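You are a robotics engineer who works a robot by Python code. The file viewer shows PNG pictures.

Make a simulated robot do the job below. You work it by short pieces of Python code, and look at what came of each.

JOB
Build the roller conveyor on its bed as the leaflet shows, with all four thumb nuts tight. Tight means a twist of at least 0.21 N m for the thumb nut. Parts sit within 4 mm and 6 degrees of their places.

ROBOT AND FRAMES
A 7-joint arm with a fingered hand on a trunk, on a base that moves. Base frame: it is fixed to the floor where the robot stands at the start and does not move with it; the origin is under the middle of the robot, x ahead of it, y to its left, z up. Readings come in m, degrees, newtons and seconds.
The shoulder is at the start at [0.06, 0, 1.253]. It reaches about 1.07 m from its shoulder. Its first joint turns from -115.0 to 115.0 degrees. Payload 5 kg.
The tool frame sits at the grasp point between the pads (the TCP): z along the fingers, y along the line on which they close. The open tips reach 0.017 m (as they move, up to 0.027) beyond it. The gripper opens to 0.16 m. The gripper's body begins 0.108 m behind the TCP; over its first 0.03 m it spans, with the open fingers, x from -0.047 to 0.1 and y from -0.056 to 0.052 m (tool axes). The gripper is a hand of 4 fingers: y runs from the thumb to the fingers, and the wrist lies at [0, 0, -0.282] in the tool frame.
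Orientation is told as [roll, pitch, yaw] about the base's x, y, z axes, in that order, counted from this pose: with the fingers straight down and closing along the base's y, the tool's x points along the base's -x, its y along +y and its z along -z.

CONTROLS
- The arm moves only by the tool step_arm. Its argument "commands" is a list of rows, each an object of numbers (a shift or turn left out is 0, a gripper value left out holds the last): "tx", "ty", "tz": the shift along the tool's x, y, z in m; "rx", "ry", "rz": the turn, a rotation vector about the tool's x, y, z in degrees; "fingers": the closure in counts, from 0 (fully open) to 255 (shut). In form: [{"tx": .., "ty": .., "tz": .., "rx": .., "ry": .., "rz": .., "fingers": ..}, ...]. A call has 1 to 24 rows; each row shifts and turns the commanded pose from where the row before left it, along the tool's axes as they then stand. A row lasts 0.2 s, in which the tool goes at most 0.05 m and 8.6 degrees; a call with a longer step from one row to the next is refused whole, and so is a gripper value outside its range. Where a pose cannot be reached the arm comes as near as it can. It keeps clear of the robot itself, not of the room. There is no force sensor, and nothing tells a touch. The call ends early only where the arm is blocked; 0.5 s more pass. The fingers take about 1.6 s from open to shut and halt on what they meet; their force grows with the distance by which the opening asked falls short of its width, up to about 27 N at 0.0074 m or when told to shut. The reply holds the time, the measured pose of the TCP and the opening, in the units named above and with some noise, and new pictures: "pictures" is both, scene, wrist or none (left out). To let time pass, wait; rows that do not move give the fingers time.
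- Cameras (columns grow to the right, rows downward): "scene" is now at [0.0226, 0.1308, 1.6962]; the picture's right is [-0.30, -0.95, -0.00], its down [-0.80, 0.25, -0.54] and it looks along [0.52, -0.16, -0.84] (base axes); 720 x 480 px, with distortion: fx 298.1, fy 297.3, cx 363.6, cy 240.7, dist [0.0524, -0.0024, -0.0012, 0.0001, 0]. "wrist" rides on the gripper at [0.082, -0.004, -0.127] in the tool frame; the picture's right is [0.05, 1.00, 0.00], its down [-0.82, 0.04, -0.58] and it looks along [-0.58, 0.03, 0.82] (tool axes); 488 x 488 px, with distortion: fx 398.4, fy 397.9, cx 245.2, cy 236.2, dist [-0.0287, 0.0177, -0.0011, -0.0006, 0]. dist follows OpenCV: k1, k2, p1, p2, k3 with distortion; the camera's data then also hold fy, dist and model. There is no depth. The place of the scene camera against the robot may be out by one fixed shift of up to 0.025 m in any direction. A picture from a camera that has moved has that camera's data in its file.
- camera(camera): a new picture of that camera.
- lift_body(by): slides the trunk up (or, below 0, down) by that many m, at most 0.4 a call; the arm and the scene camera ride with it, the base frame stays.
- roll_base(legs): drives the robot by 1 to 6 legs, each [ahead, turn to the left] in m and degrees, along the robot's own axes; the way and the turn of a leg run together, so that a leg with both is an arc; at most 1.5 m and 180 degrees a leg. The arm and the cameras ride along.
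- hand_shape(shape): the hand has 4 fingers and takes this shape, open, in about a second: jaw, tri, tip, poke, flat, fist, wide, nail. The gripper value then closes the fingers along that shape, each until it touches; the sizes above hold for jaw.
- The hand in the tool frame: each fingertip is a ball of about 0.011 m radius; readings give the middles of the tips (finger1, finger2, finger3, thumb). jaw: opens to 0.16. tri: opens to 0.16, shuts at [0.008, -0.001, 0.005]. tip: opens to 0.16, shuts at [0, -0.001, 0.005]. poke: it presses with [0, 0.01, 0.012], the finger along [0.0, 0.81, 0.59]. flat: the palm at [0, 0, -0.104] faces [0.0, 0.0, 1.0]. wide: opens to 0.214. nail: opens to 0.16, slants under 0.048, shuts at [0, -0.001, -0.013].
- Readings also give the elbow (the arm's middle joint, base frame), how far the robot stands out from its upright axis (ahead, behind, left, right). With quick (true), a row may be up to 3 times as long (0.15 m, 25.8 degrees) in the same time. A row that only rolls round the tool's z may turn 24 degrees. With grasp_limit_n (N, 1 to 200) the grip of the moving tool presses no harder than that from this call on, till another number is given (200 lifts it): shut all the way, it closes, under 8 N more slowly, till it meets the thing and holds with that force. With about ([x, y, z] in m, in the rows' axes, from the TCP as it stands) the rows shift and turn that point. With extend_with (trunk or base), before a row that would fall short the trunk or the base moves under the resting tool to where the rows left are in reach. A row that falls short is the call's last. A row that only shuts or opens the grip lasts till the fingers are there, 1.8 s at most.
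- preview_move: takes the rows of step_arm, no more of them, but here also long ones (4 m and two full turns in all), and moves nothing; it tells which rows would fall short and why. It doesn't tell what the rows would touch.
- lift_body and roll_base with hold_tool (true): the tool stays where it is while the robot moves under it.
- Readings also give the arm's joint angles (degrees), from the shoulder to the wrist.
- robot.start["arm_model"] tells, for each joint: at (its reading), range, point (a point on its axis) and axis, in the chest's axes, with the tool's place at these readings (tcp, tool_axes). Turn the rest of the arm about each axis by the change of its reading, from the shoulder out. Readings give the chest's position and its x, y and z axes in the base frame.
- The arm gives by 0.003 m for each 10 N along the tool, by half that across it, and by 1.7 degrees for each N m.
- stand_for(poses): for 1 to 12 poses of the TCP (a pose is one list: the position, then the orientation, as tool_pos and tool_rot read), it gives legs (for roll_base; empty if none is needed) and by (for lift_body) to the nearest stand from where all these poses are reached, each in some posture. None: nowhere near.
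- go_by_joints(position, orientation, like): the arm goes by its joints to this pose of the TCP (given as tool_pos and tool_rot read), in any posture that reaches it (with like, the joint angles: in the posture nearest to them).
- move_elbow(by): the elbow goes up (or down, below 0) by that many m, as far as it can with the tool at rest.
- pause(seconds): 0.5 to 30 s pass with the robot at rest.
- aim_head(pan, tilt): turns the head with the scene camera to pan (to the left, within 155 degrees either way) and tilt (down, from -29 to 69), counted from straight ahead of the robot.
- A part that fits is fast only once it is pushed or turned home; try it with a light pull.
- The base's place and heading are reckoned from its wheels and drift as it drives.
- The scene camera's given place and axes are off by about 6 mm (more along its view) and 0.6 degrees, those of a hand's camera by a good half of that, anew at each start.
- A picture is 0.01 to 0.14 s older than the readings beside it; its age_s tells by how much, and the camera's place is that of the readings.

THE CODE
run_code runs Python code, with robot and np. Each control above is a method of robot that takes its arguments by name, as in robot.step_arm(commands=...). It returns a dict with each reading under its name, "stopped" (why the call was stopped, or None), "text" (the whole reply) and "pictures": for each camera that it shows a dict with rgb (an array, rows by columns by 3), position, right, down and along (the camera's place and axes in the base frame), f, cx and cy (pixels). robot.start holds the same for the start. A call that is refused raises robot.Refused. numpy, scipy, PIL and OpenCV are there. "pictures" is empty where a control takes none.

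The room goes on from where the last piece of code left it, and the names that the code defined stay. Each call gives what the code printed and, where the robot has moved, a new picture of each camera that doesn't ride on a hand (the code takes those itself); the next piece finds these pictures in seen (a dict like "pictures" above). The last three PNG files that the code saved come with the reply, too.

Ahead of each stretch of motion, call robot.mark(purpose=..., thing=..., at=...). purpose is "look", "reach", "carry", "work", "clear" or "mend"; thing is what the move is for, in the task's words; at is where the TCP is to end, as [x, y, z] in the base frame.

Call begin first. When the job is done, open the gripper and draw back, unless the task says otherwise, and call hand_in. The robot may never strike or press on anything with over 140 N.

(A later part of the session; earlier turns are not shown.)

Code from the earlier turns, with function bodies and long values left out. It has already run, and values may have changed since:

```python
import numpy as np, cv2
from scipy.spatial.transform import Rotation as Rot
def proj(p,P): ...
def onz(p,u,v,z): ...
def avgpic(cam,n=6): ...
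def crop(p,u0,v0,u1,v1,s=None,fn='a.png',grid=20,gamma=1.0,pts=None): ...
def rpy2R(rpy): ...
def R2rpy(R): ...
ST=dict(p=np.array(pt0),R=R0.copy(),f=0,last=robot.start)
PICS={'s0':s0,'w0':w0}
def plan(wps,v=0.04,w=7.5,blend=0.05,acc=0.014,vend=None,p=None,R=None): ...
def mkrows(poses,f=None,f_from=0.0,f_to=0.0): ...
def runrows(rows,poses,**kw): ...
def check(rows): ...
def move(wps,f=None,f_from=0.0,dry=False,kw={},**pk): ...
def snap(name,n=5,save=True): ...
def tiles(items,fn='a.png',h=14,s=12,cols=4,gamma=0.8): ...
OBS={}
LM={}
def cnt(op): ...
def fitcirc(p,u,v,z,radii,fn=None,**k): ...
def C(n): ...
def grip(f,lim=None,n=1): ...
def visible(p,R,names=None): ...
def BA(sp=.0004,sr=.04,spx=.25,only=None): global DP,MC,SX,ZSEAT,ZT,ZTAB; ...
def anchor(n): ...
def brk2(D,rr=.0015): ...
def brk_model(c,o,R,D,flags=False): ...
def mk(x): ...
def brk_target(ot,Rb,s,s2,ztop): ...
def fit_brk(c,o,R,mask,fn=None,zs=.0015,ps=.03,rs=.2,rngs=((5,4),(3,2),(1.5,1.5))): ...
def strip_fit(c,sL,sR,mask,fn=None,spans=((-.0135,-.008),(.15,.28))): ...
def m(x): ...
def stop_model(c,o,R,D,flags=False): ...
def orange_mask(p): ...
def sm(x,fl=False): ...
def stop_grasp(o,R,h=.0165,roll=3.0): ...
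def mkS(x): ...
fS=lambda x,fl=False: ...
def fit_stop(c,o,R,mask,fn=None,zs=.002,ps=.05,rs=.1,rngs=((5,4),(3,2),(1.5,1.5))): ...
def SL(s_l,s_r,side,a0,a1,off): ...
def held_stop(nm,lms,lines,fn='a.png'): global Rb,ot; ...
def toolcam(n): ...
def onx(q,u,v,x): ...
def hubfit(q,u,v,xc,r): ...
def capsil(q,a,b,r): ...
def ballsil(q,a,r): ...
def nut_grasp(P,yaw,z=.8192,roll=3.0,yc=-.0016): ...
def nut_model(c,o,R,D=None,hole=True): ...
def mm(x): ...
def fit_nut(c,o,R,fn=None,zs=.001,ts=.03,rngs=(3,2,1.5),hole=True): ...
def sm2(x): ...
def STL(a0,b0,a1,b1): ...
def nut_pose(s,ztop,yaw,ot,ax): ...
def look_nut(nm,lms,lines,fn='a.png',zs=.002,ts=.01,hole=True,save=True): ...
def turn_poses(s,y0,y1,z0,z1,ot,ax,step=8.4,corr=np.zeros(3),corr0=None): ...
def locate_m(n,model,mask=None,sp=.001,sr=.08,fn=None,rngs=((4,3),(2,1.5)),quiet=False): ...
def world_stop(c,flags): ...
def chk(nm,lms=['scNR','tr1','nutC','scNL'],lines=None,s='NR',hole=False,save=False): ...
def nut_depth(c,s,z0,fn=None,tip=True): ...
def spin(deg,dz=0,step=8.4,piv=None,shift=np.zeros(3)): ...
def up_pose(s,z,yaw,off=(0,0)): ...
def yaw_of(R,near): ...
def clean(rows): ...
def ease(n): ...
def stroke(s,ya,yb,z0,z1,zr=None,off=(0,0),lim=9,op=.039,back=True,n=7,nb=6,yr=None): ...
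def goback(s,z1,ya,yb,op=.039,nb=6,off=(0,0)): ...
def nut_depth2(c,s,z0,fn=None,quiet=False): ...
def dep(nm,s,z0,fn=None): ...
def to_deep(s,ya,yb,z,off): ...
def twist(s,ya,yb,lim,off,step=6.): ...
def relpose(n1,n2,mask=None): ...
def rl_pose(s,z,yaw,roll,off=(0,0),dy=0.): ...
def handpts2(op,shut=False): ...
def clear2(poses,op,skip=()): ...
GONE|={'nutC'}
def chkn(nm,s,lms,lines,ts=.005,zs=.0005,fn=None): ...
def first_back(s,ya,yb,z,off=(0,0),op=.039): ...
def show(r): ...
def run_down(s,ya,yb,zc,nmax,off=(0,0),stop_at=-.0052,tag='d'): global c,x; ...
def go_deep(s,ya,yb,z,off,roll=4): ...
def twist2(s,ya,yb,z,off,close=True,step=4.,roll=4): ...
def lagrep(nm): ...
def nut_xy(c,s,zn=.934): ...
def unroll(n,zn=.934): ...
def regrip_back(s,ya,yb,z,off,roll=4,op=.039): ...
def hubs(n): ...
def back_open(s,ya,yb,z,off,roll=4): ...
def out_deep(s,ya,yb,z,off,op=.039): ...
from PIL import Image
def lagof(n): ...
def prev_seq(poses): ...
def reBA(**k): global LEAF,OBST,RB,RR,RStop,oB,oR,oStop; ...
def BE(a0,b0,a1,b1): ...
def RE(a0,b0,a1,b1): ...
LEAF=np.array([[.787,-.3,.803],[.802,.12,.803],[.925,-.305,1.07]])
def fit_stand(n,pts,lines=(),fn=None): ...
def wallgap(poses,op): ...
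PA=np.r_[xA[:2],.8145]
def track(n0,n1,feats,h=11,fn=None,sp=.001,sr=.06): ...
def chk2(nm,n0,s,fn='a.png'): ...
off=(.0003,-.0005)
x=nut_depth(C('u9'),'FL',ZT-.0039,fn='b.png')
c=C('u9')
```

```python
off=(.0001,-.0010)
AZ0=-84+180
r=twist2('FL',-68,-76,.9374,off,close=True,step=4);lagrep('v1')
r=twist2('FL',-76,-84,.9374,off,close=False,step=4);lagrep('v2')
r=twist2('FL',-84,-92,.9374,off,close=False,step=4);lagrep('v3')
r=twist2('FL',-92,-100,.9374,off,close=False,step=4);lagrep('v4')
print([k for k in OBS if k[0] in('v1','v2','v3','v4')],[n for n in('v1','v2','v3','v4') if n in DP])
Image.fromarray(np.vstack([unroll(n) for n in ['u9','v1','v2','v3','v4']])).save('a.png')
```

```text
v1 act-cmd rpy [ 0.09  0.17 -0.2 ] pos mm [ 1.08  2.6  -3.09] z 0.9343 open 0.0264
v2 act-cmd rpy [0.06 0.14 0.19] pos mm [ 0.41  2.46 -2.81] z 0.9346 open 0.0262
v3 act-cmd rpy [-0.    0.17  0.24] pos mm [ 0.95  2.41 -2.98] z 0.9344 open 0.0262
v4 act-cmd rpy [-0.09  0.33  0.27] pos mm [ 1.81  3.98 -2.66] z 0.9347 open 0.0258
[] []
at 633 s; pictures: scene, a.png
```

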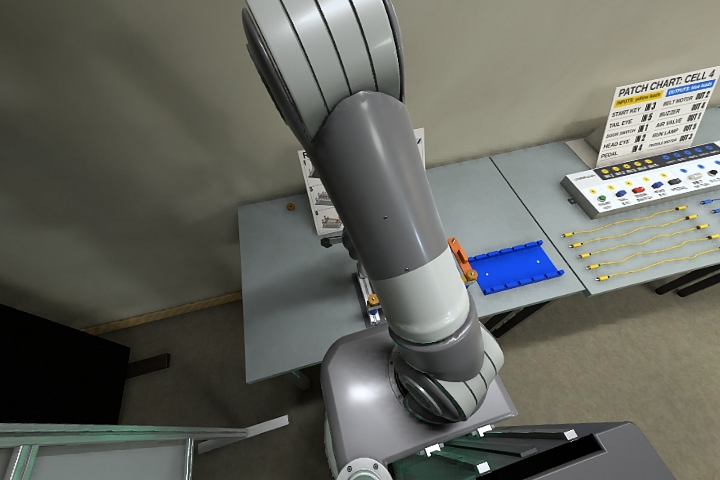

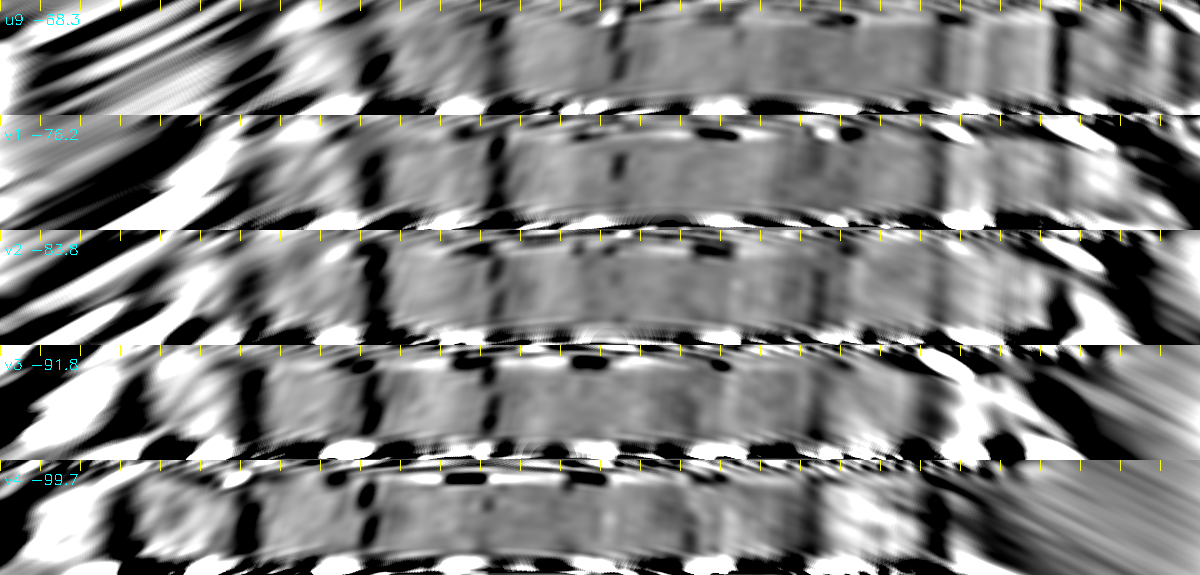

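```python
AZ0=-104+180
r=twist2('FL',-100,-108,.9374,off,close=False,step=4);lagrep('v5_')
r=twist2('FL',-108,-116,.9374,off,close=False,step=4);lagrep('v6_')
Image.fromarray(np.vstack([unroll(n) for n in ['v3','v4','v5_','v6_']])).save('a.png')
Image.fromarray(C('v6_')['rgb']).resize((976,976),Image.BICUBIC).save('b.png')
```

```text
v5_ act-cmd rpy [-0.07  0.3   0.13] pos mm [ 2.85  5.84 -2.98] z 0.9344 open 0.0258
v6_ act-cmd rpy [-0.11  0.43 -0.09] pos mm [ 1.14  3.06 -3.55] z 0.9338 open 0.0259
at 635 s; pictures: scene, a.png, b.png
```

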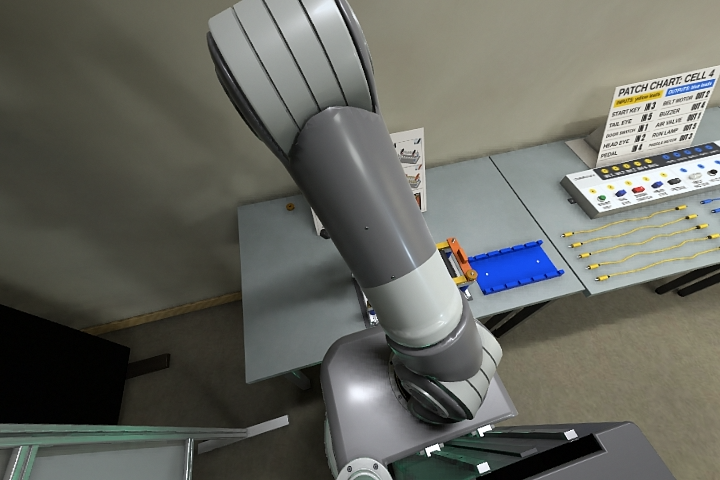

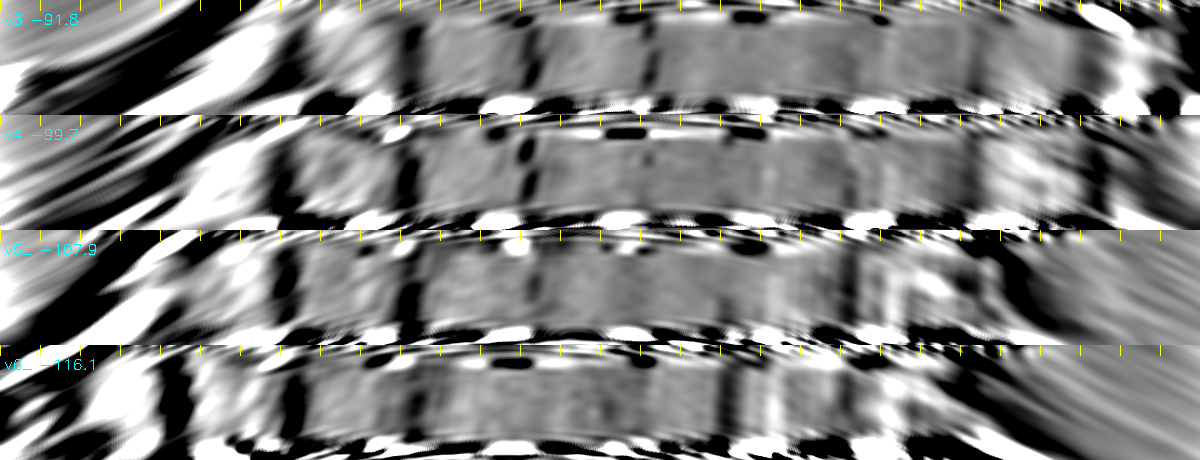

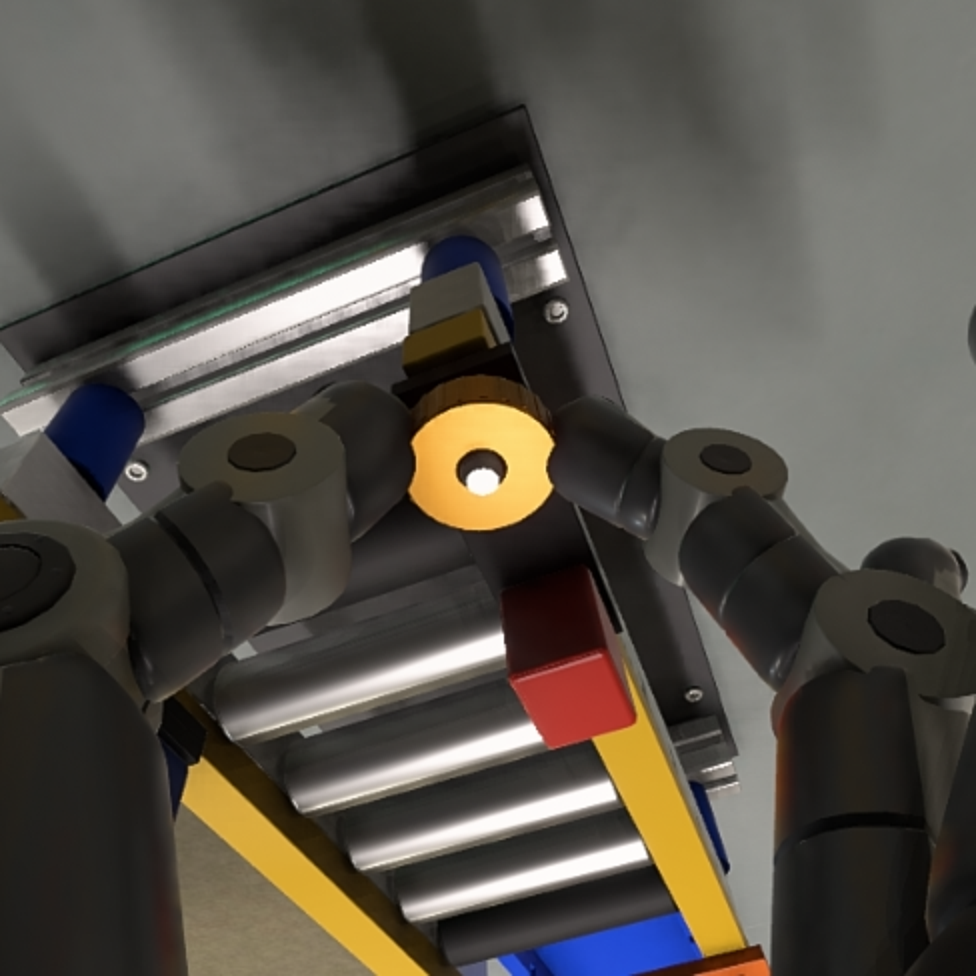

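```python
robot.mark(purpose='clear',thing='thumb nut',at=[0.59,0.03,0.99])
r=grip(cnt(.038));c=lagrep('v7_')
GA={}
for yw in(-20,-10,0,10,20):
  for pit in(0,-4,-8):
    Rt=rpy2R([0,pit,0])@rpy2R([3,0,yw]);p=PA-Rt@[0,-.0005,.005];p[2]=.819
    print(yw,pit,wallgap([(p,Rt),(p+[0,0,.035],Rt),(p+[-.01,.005,.08],Rt)],.038),'wrist',(p-Rt[:,2]*.282).round(3))
```

```text
[[0.0302, 0.1216, -0.0126], [-0.0003, 0.0306, 0.006], [-0.0299, 0.122, -0.0128], [0.0005, -0.031, 0.0042]]
v7_ act-cmd rpy [ 0.04  0.29 -0.23] pos mm [ 1.35  1.07 -2.82] z 0.9346 open 0.0373
-20 0 {'wall': np.float64(-0.032), 'leaf': np.float64(0.088)} wrist [0.959 0.178 0.537]
-20 -4 {'wall': np.float64(-0.041), 'leaf': np.float64(0.088)} wrist [0.979 0.178 0.538]
-20 -8 {'wall': np.float64(-0.049), 'leaf': np.float64(0.087)} wrist [0.998 0.178 0.541]
-10 0 {'wall': np.float64(-0.029), 'leaf': np.float64(0.083)} wrist [0.956 0.177 0.537]
-10 -4 {'wall': np.float64(-0.038), 'leaf': np.float64(0.083)} wrist [0.976 0.177 0.538]
-10 -8 {'wall': np.float64(-0.046), 'leaf': np.float64(0.083)} wrist [0.996 0.177 0.54 ]
0 0 {'wall': np.float64(-0.024), 'leaf': np.float64(0.079)} wrist [0.954 0.177 0.537]
0 -4 {'wall': np.float64(-0.032), 'leaf': np.float64(0.079)} wrist [0.974 0.177 0.538]
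0 -8 {'wall': np.float64(-0.041), 'leaf': np.float64(0.079)} wrist [0.994 0.177 0.54 ]
10 0 {'wall': np.float64(-0.025), 'leaf': np.float64(0.075)} wrist [0.951 0.177 0.537]
10 -4 {'wall': np.float64(-0.034), 'leaf': np.float64(0.075)} wrist [0.971 0.177 0.538]
10 -8 {'wall': np.float64(-0.043), 'leaf': np.float64(0.075)} wrist [0.991 0.177 0.54 ]
20 0 {'wall': np.float64(-0.027), 'leaf': np.float64(0.068)} wrist [0.949 0.178 0.537]
20 -4 {'wall': np.float64(-0.036), 'leaf': np.float64(0.072)} wrist [0.969 0.178 0.538]
20 -8 {'wall': np.float64(-0.045), 'leaf': np.float64(0.073)} wrist [0.989 0.178 0.539]
at 636 s; pictures: scene
```

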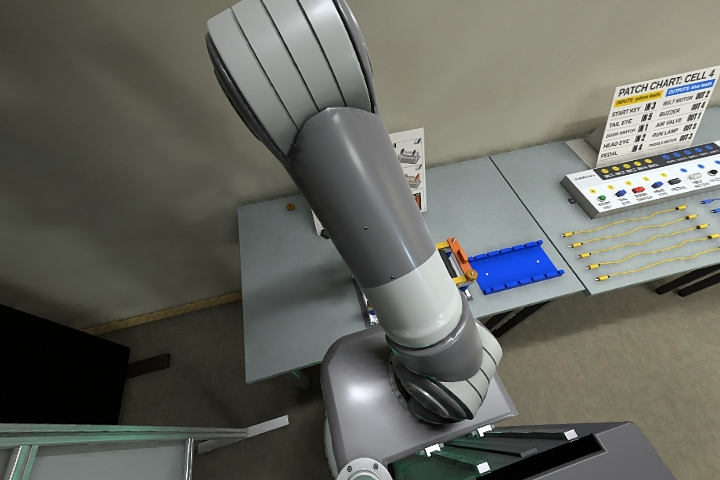

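```python
for yw in(-20,-10,0,10,20,30):
  for pit in(0,-5):
   for rl in(3,1):
    Rt=Rot.from_euler('y',pit,degrees=True).as_matrix()@rpy2R([rl,0,yw]);p=PA-Rt@[0,-.0005,.005];p[2]=.819
    print(yw,pit,rl,{k:float(v) for k,v in wallgap([(p,Rt),(p+[0,0,.035],Rt),(p+[-.01,.005,.08],Rt)],.038).items()},'wrist',(p-Rt[:,2]*.282).round(3))
c=C('w20');crop(c,0,180,260,488,fn='a.png',gamma=.6)
c=C('h20');print('leaf bottom-left',onz(c,453,219.5,.803).round(4))
sc=avgpic('scene',4);crop(sc,270,120,360,250,fn='b.png',pts=[proj(sc,q) for q in(LEAF[1],LEAF[1]+LEAF[2]-LEAF[0],PA)])
```

```text
-20 0 3 {'wall': 0.002, 'leaf': 0.013} wrist [0.949 0.178 1.101]
-20 0 1 {'wall': 0.001, 'leaf': 0.02} wrist [0.952 0.187 1.101]
-20 -5 3 {'wall': 0.004, 'leaf': 0.011} wrist [0.924 0.178 1.099]
-20 -5 1 {'wall': 0.003, 'leaf': 0.017} wrist [0.927 0.187 1.1  ]
-10 0 3 {'wall': 0.021, 'leaf': 0.013} wrist [0.951 0.177 1.101]
-10 0 1 {'wall': 0.021, 'leaf': 0.02} wrist [0.953 0.187 1.101]
-10 -5 3 {'wall': 0.024, 'leaf': 0.01} wrist [0.926 0.177 1.099]
-10 -5 1 {'wall': 0.023, 'leaf': 0.017} wrist [0.928 0.187 1.1  ]
0 0 3 {'wall': 0.025, 'leaf': 0.012} wrist [0.954 0.177 1.101]
0 0 1 {'wall': 0.025, 'leaf': 0.017} wrist [0.954 0.187 1.101]
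0 -5 3 {'wall': 0.037, 'leaf': 0.01} wrist [0.929 0.177 1.1  ]
0 -5 1 {'wall': 0.037, 'leaf': 0.017} wrist [0.929 0.187 1.1  ]
10 0 3 {'wall': 0.023, 'leaf': -0.001} wrist [0.956 0.177 1.101]
10 0 1 {'wall': 0.024, 'leaf': 0.003} wrist [0.954 0.187 1.101]
10 -5 3 {'wall': 0.034, 'leaf': -0.002} wrist [0.931 0.177 1.1  ]
10 -5 1 {'wall': 0.035, 'leaf': 0.003} wrist [0.929 0.187 1.1  ]
20 0 3 {'wall': 0.017, 'leaf': -0.013} wrist [0.959 0.178 1.101]
20 0 1 {'wall': 0.019, 'leaf': -0.008} wrist [0.955 0.187 1.101]
20 -5 3 {'wall': 0.029, 'leaf': -0.011} wrist [0.934 0.178 1.1  ]
20 -5 1 {'wall': 0.03, 'leaf': -0.009} wrist [0.93  0.187 1.1  ]
30 0 3 {'wall': 0.013, 'leaf': -0.011} wrist [0.961 0.179 1.101]
30 0 1 {'wall': 0.015, 'leaf': -0.013} wrist [0.956 0.188 1.101]
30 -5 3 {'wall': 0.024, 'leaf': -0.018} wrist [0.936 0.179 1.1  ]
30 -5 1 {'wall': 0.027, 'leaf': -0.019} wrist [0.931 0.188 1.1  ]
leaf bottom-left [0.7974 0.1198 0.803 ]
at 636 s; pictures: a.png, b.png
```

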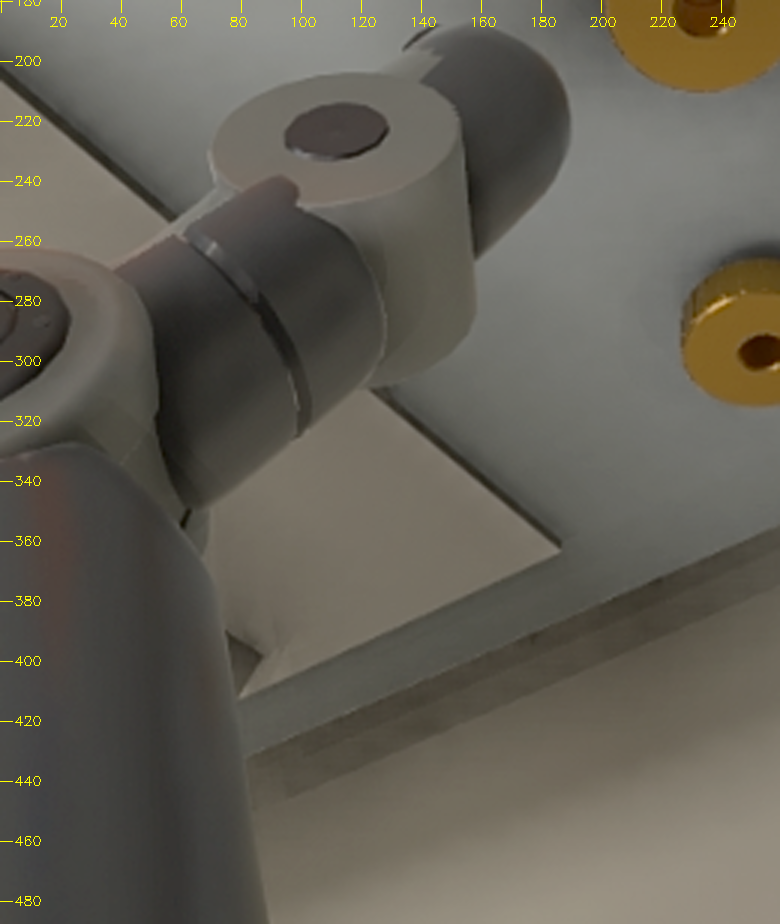

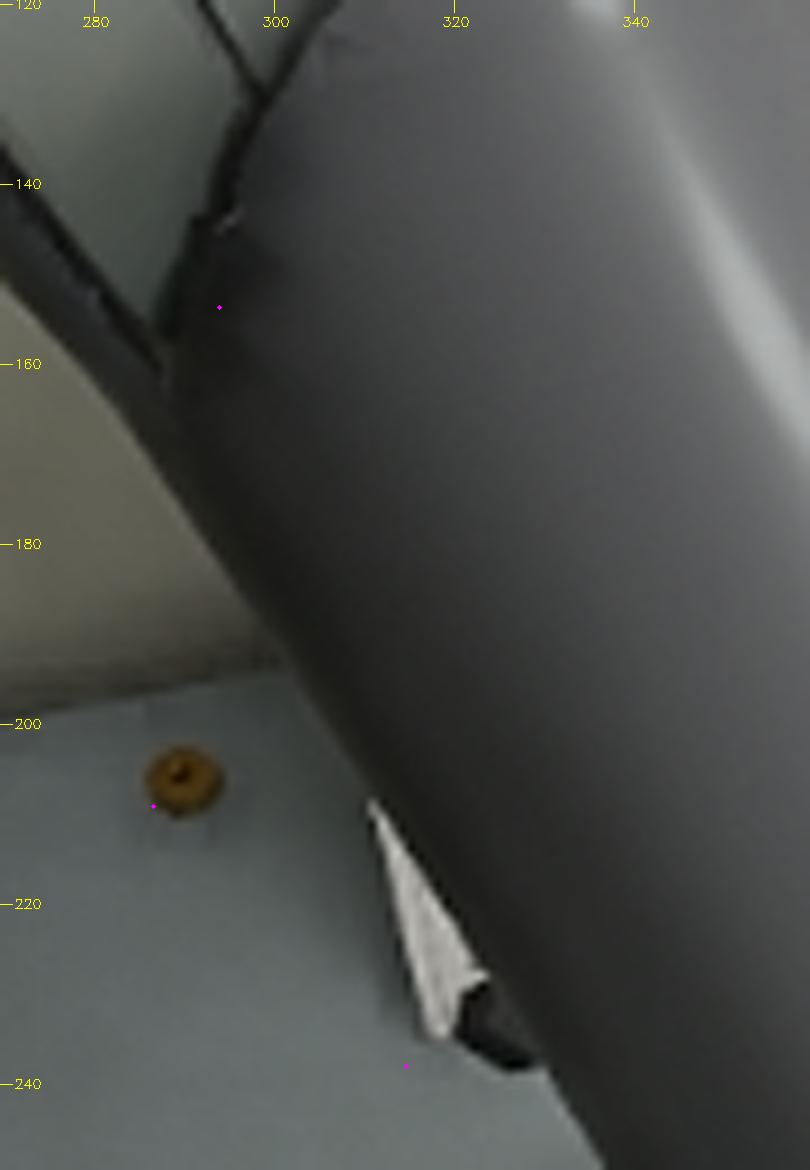

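```python
YA=-7
pA,RgA=nut_grasp(PA,YA,z=.8185,roll=2.,yc=-.0005)
c=C('v7_');ST['p']=ST['p']+(c['tcp']-ST['p']);ST['R']=c['Rt'].copy()   # back to the frame of the readings
w1=[(np.array([.583,.021,.985]),rpy2R([1,0,-92]))]
w2=[(np.array([.75,.205,.975]),rpy2R([0,0,-45])),(np.array([.905,.232,.885]),rpy2R([1,0,-12])),(pA+[0,.004,.033],RgA)]
kw=dict(v=.04,w=8.3,blend=[.025,.07,.035],acc=.012,vend=.006)
ps=plan(w1+w2,**kw);g=wallgap(ps,.038);print(len(ps),g,wallgap([(pA,RgA)],.038),clear2(ps,.038,skip=('FL',)))
print(np.round([q[0] for q in ps[:6]],3))
assert len(ps)<=24 and g['leaf']>.014 and g['wall']>.018
rows=mkrows(ps);t=check(rows);assert t.startswith('every'),t
robot.mark(purpose='reach',thing='thumb nut',at=[float(a) for a in pA])
r=runrows(rows,ps)
snap('w21',n=8);c=C('w21');print(c['tcp'],R2rpy(c['Rt']),r['opening'])
u,v=proj(c,PA);uv,x,rms=fitcirc(c,u,v,.8145,[.0148],fn='a.png');print(uv,x,rms,(x[:2]-PA[:2])*1e3)
print(r['text'])
```

```text
21 {'wall': np.float64(0.026), 'leaf': np.float64(0.02)} {'wall': np.float64(0.025), 'leaf': np.float64(0.022)} {'NR': 0.286, 'NL': 0.075, 'FR': 0.222, 'leaf': 0.026, 'stop': 0.209, 'fin': 0.2363, 'redP': 0.005, 'redC': 0.025, 'bluP': 0.0638, 'bluC': 0.0768, 'conv': 0.0021, 'bed': 0.0816}
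[[0.581 0.017 0.937]
 [0.582 0.018 0.945]
 [0.582 0.019 0.957]
 [0.583 0.02  0.973]
 [0.592 0.03  0.984]
 [0.616 0.058 0.983]]
[0.9515 0.1976 0.8496] [ 1.9546  0.2788 -7.1301] 0.0373
[224.796  191.5505] [0.9532 0.1914 0.0148] 0.27731938436686676 [-0.4857 -0.0502]
clock: 640.6
tool_pos: [0.9509, 0.198, 0.8497]
tool_rot: [2.0, 0.2, -7.1]
opening: 0.0373
shape: tip
fingertips: [[0.03, 0.1256, -0.0153], [-0.0003, 0.0306, 0.006], [-0.0307, 0.1245, -0.0148], [0.0005, -0.031, 0.0042]]
joint angles: [-19.2, 78.9, -11.9, 41.0, -4.1, 71.4, -93.9]
elbow: [0.595, 0.1152, 1.2866]
joints allow a turn about the tool's z of: [290.0, -90.0]
trunk travel left (down, up): [-0.861, 0.129]
robot x, y, heading: [0.1646, 0.0, -0.4]
stands out: [0.84, 0.302, 0.346, 0.345]
chest position: [0.1673, 0.0003, 1.2521]
chest axes: [[1.0, -0.0073, -0.0001], [0.0073, 1.0, -0.0003], [0.0001, 0.0003, 1.0]]
head pan, tilt: [-17.3, 57.2]
at 641 s; pictures: scene, w21.png, a.png
```

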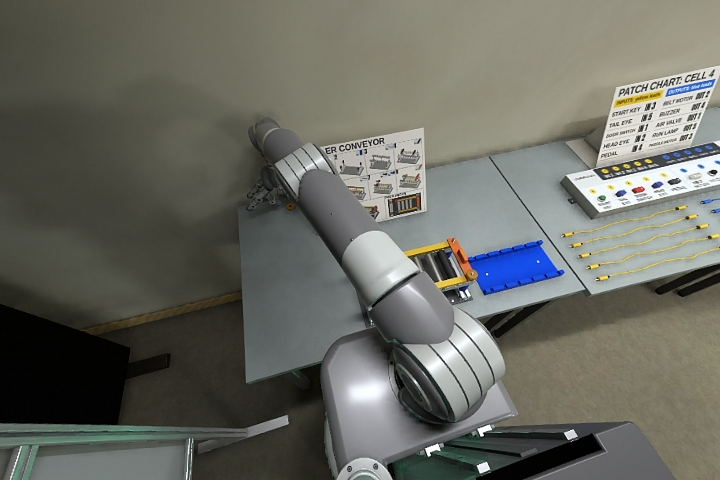

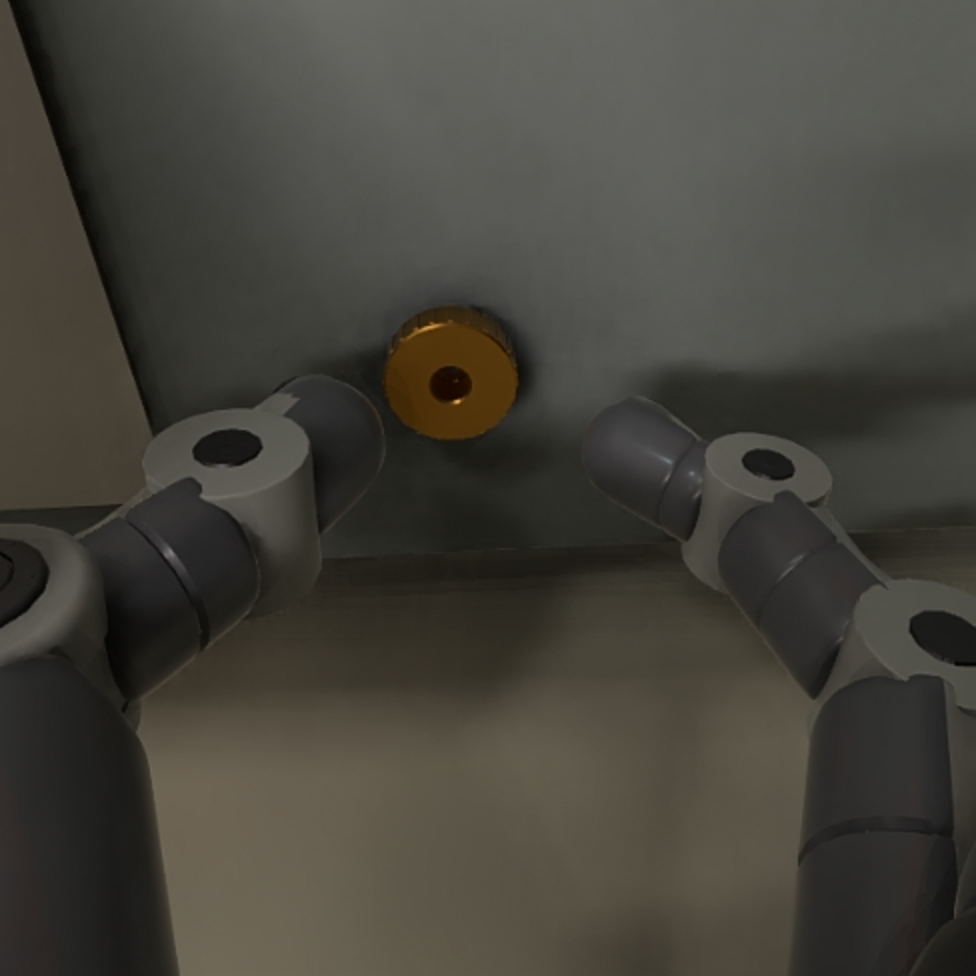

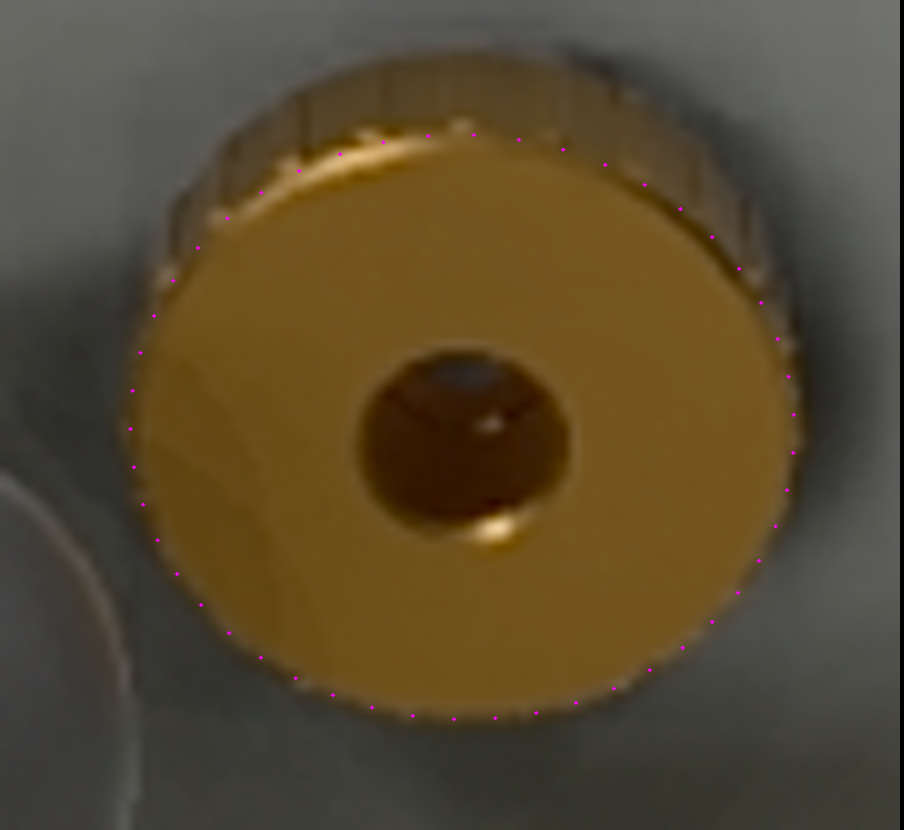

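```python
PA=np.r_[x[:2],.8145];anchor('w21')
pA,RgA=nut_grasp(PA,YA,z=.8183,roll=2.,yc=-.0002)
r=move([(pA+[0,0,.018],RgA),(pA,RgA)],v=.011,acc=.006,blend=.006)
snap('k21',n=8);c=C('k21');print(c['tcp'],R2rpy(c['Rt']),r['opening'],'cmd-act',(ST['p']-c['tcp'])*1e3)
o,R=fit_nut(c,PA,np.eye(3),ts=.002,zs=.001,fn='a.png')
```

```text
[0.9532 0.1903 0.8196] [ 1.8057 -0.2262 -6.7237] 0.0373 cmd-act [-0.0341  1.098  -1.2883]
nut top [0.9534 0.1911 0.8144] tilt deg [-0. -0.] rms 0.22 in tool [-0.02  0.64  5.25] axis in tool [-0.2  1.8]
at 642 s; pictures: scene, k21.png, a.png
```

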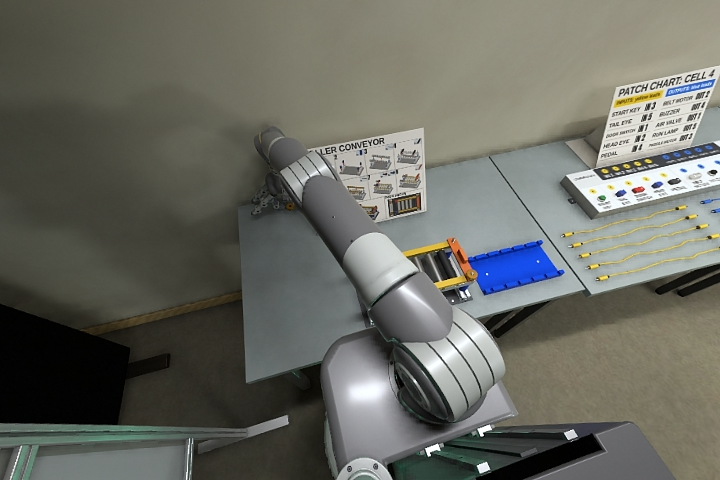

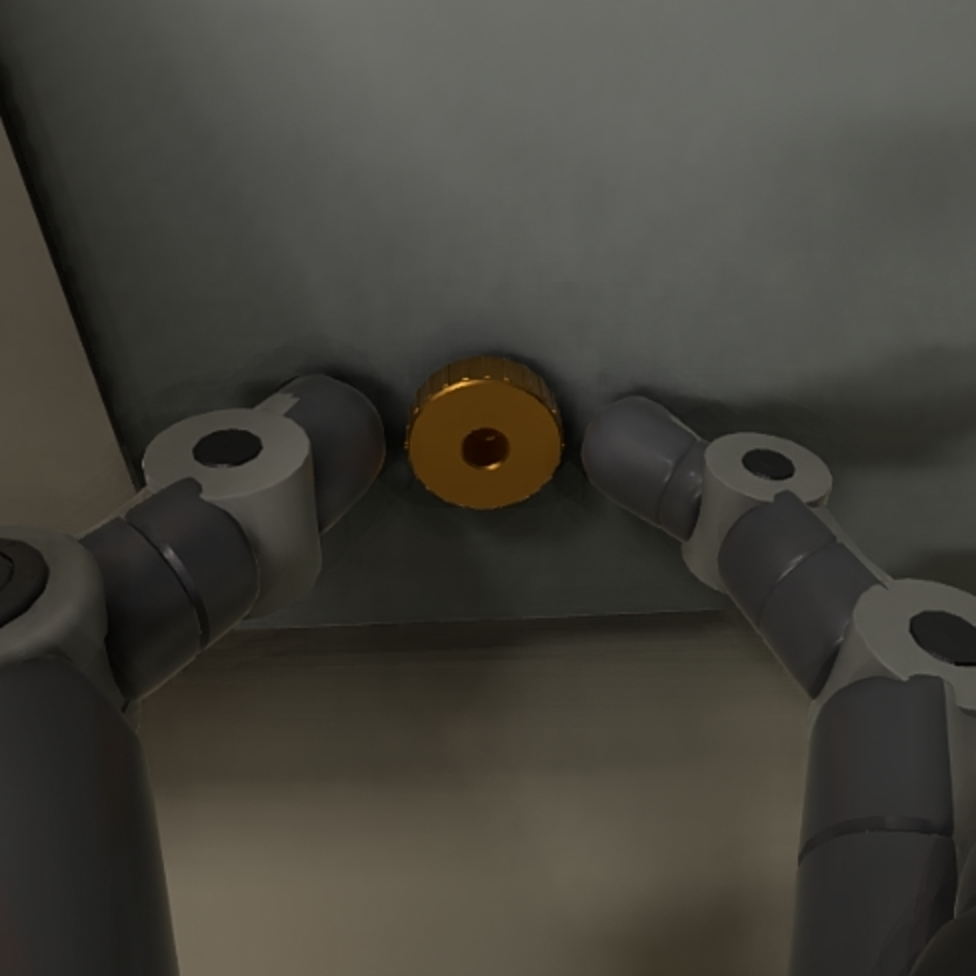

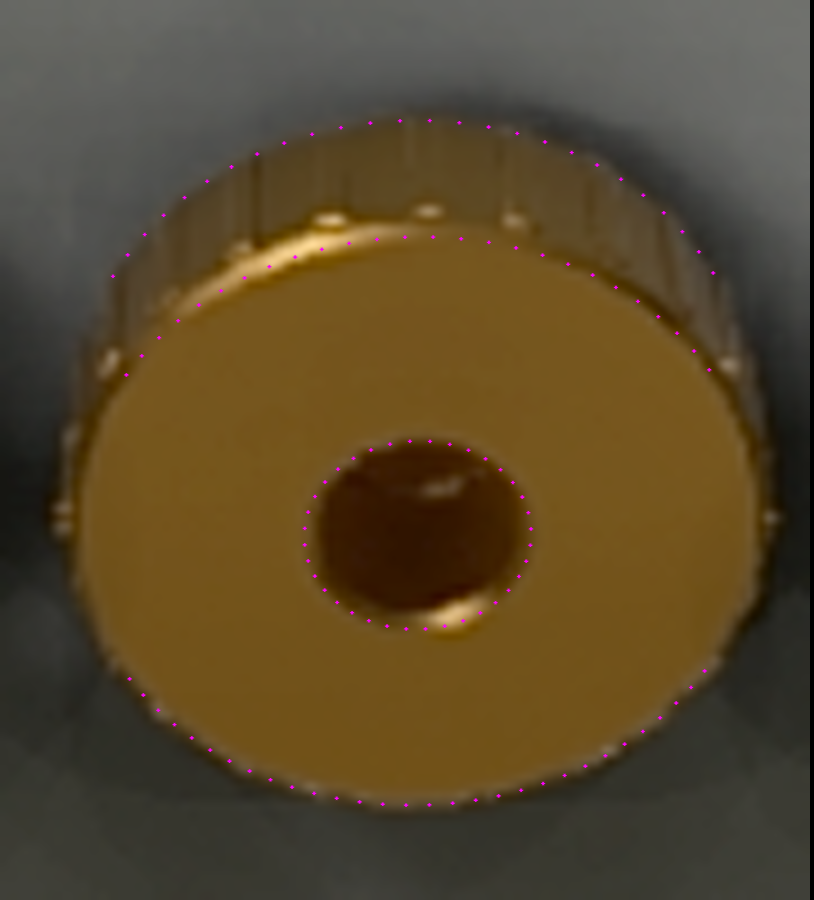

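```python
r=grip(255,lim=9)
snap('g21',n=8);c=C('g21');print(c['tcp'],R2rpy(c['Rt']),r['opening'])
o,R=fit_nut(c,o,np.eye(3),ts=.02,zs=.001,fn='a.png')
ot=(o-c['tcp'])@c['Rt'];Rb=c['Rt'].T@R;nax=Rb[:,2];print(ot,nax)
GONE.add('nutA')
YR=58
pH,RH=nut_pose('FR',ZT+.015+.031,YR,ot,nax)
wps=[(ST['p']+[-.006,.008,.04],None),(np.array([.885,.228,.895]),rpy2R([2,0,-8])),(np.array([.70,.19,1.0]),rpy2R([2,0,5])),(pH+[.02,.06,.025],nut_pose('FR',1,YR-6,ot,nax)[1]),(pH,RH)]
kw=dict(v=.048,w=8,acc=.008,vend=.009,blend=[.02,.04,.09,.03])
ps=plan(wps,**kw);g=wallgap(ps,.027);print(len(ps),g,clear2(ps,.027));print([float(wallgap([q],.027)['leaf']) for q in ps])
move(wps,dry=True,**kw)
print(clear2([up_pose('FR',.9395,y_) for y_ in np.linspace(58,-62,14)],.039,skip=('FR',)))
print(prev_seq([up_pose('FR',1.0,20),up_pose('FR',.94,58),up_pose('FR',.94,0),up_pose('FR',.94,-62)]))
```

```text
[[0.0298, 0.1106, -0.0041], [0.0001, 0.0231, 0.0057], [-0.0303, 0.1094, -0.0023], [0.0005, -0.0252, 0.0034]]
[0.9532 0.19   0.8193] [ 1.7411 -0.2693 -6.6503] 0.026
nut top [0.9533 0.1904 0.8144] tilt deg [-0.8 -0.3] rms 0.27 in tool [-0.04  0.26  4.83] axis in tool [0.5 1.3]
[-0.      0.0003  0.0048] [ 0.0086  0.0231 -0.9997]
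23 {'wall': np.float64(0.027), 'leaf': np.float64(0.021)} {'NR': 0.06, 'NL': 0.098, 'FR': 0.035, 'FL': 0.069, 'leaf': 0.024, 'stop': 0.05, 'fin': 0.0319, 'redP': 0.0737, 'redC': 0.0471, 'bluP': 0.0978, 'bluC': 0.0762, 'conv': 0.0558, 'bed': 0.1343}
[0.021, 0.021, 0.022, 0.03, 0.031, 0.033, 0.057, 0.091, 0.122, 0.147, 0.168, 0.18, 0.189, 0.197, 0.206, 0.214, 0.222, 0.229, 0.234, 0.236, 0.237, 0.237, 0.238]
23 every row is in reach
fingertips at the last pose, as now bent (base frame): [[0.463, -0.243, 0.995], [0.553, -0.264, 0.983], [0.495, -0.192, 0.994], [0.594, -0.289, 0.984]]
{'NR': 0.022, 'NL': 0.171, 'FL': 0.146, 'leaf': 0.142, 'stop': 0.0014, 'fin': 0.003, 'redP': 0.0856, 'redC': 0.0797, 'bluP': 0.1092, 'bluC': 0.1054, 'conv': 0.0065, 'bed': 0.086}
every row is in reach
fingertips at the last pose, as now bent (base frame): [[0.656, -0.196, 0.944], [0.593, -0.265, 0.934], [0.684, -0.25, 0.944], [0.551, -0.287, 0.936]]
at 643 s; pictures: scene, g21.png, a.png
```

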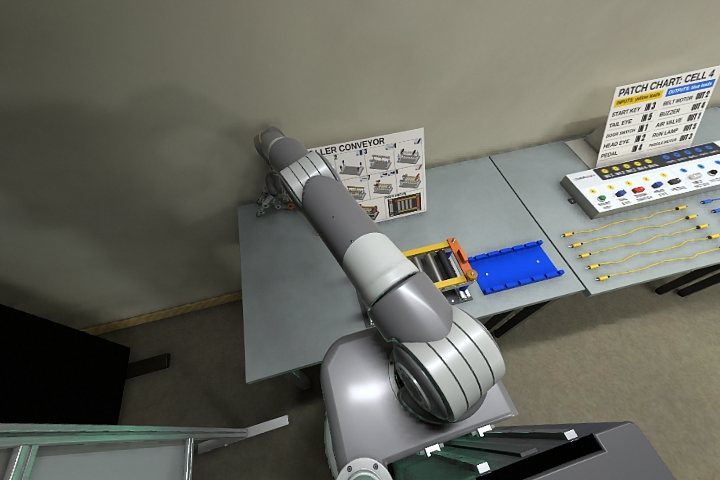

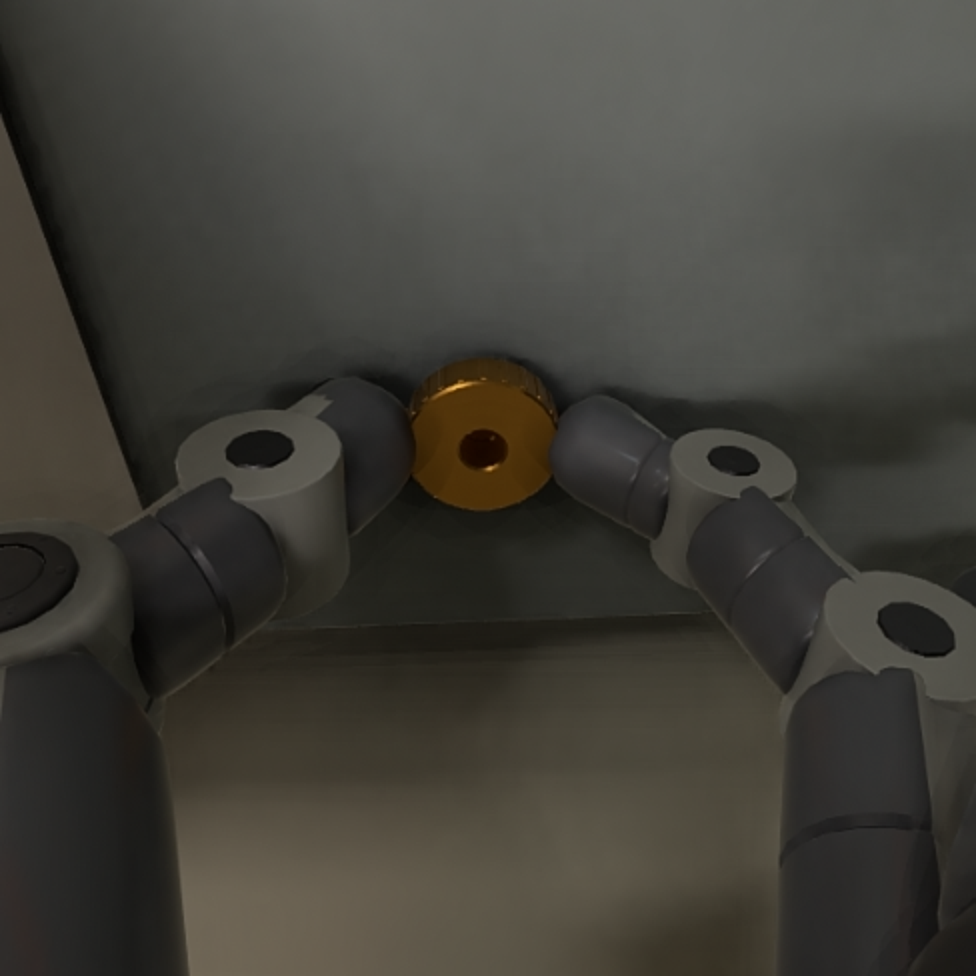

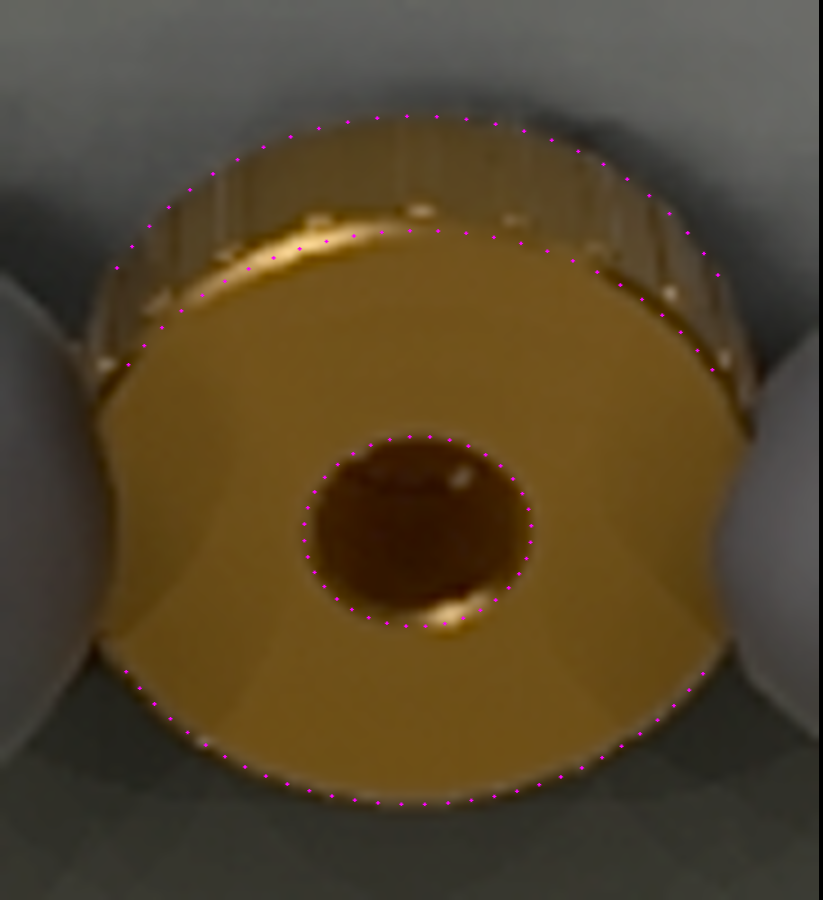

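```python
o,R=fit_nut(c,o,np.eye(3),ts=.002,zs=.001)
ot=(o-c['tcp'])@c['Rt'];Rb=c['Rt'].T@R;nax=Rb[:,2]
YR=56;pH,RH=nut_pose('FR',ZT+.015+.031,YR,ot,nax)
robot.mark(purpose='carry',thing='thumb nut',at=[float(a) for a in nut_pose('FR',ZT,YR,ot,nax)[0]])
wps=[(ST['p']+[-.006,.008,.04],None),(np.array([.885,.228,.895]),rpy2R([2,0,-8])),(np.array([.70,.19,1.0]),rpy2R([2,0,5])),(pH+[.02,.06,.025],nut_pose('FR',1,YR-6,ot,nax)[1]),(pH,RH)]
r=move(wps,**kw)
snap('h21',n=8);c=C('h21');print(c['tcp'],R2rpy(c['Rt']),r['opening']);print(visible(c['tcp'],c['Rt']))
o,R=fit_nut(c,c['tcp']+c['Rt']@ot,c['Rt']@Rb,ts=.01,zs=.001,fn='a.png')
u,v=proj(c,LM['FR']);tiles([(c,u,v,'FR')],fn='b.png',h=16,s=24);print(r['text'])
```

```text
nut top [0.9532 0.1904 0.8147] tilt deg [-0. -0.] rms 0.19 in tool [0.06 0.29 4.59] axis in tool [-0.3  1.7]
[ 0.5728 -0.2754  0.9889] [ 1.7108 -0.3391 55.9258] 0.026
['nutD', 'scNR', 'scFR', 'nutC', 'nutB', 'nutA', 'stR', 'y1R', 'stL', 'rdH', 'blH', 'led0']
nut top [ 0.5728 -0.2747  0.9842] tilt deg [-0.   0.6] rms 0.18 in tool [-0.51  0.26  4.77] axis in tool [-0.8  2.1]
clock: 649.0
tool_pos: [0.573, -0.2759, 0.9897]
tool_rot: [1.7, -0.4, 56.0]
opening: 0.026
shape: tip
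fingertips: [[0.0301, 0.0941, 0.0049], [0.0001, 0.0231, 0.0057], [-0.0302, 0.1014, 0.002], [0.0005, -0.0252, 0.0034]]
joint angles: [67.2, 30.4, 33.4, 121.4, -38.1, 43.4, -172.8]
elbow: [0.3337, -0.2, 1.5679]
joints allow a turn about the tool's z of: [360.0, -10.0]
trunk travel left (down, up): [-0.861, 0.129]
robot x, y, heading: [0.1646, 0.0, -0.4]
stands out: [0.484, 0.302, 0.345, 0.373]
chest position: [0.1673, 0.0001, 1.2518]
chest axes: [[1.0, -0.0073, -0.0002], [0.0073, 1.0, -0.0001], [0.0002, 0.0001, 1.0]]
head pan, tilt: [-17.3, 57.2]
at 649 s; pictures: scene, h21.png, a.png, b.png
```

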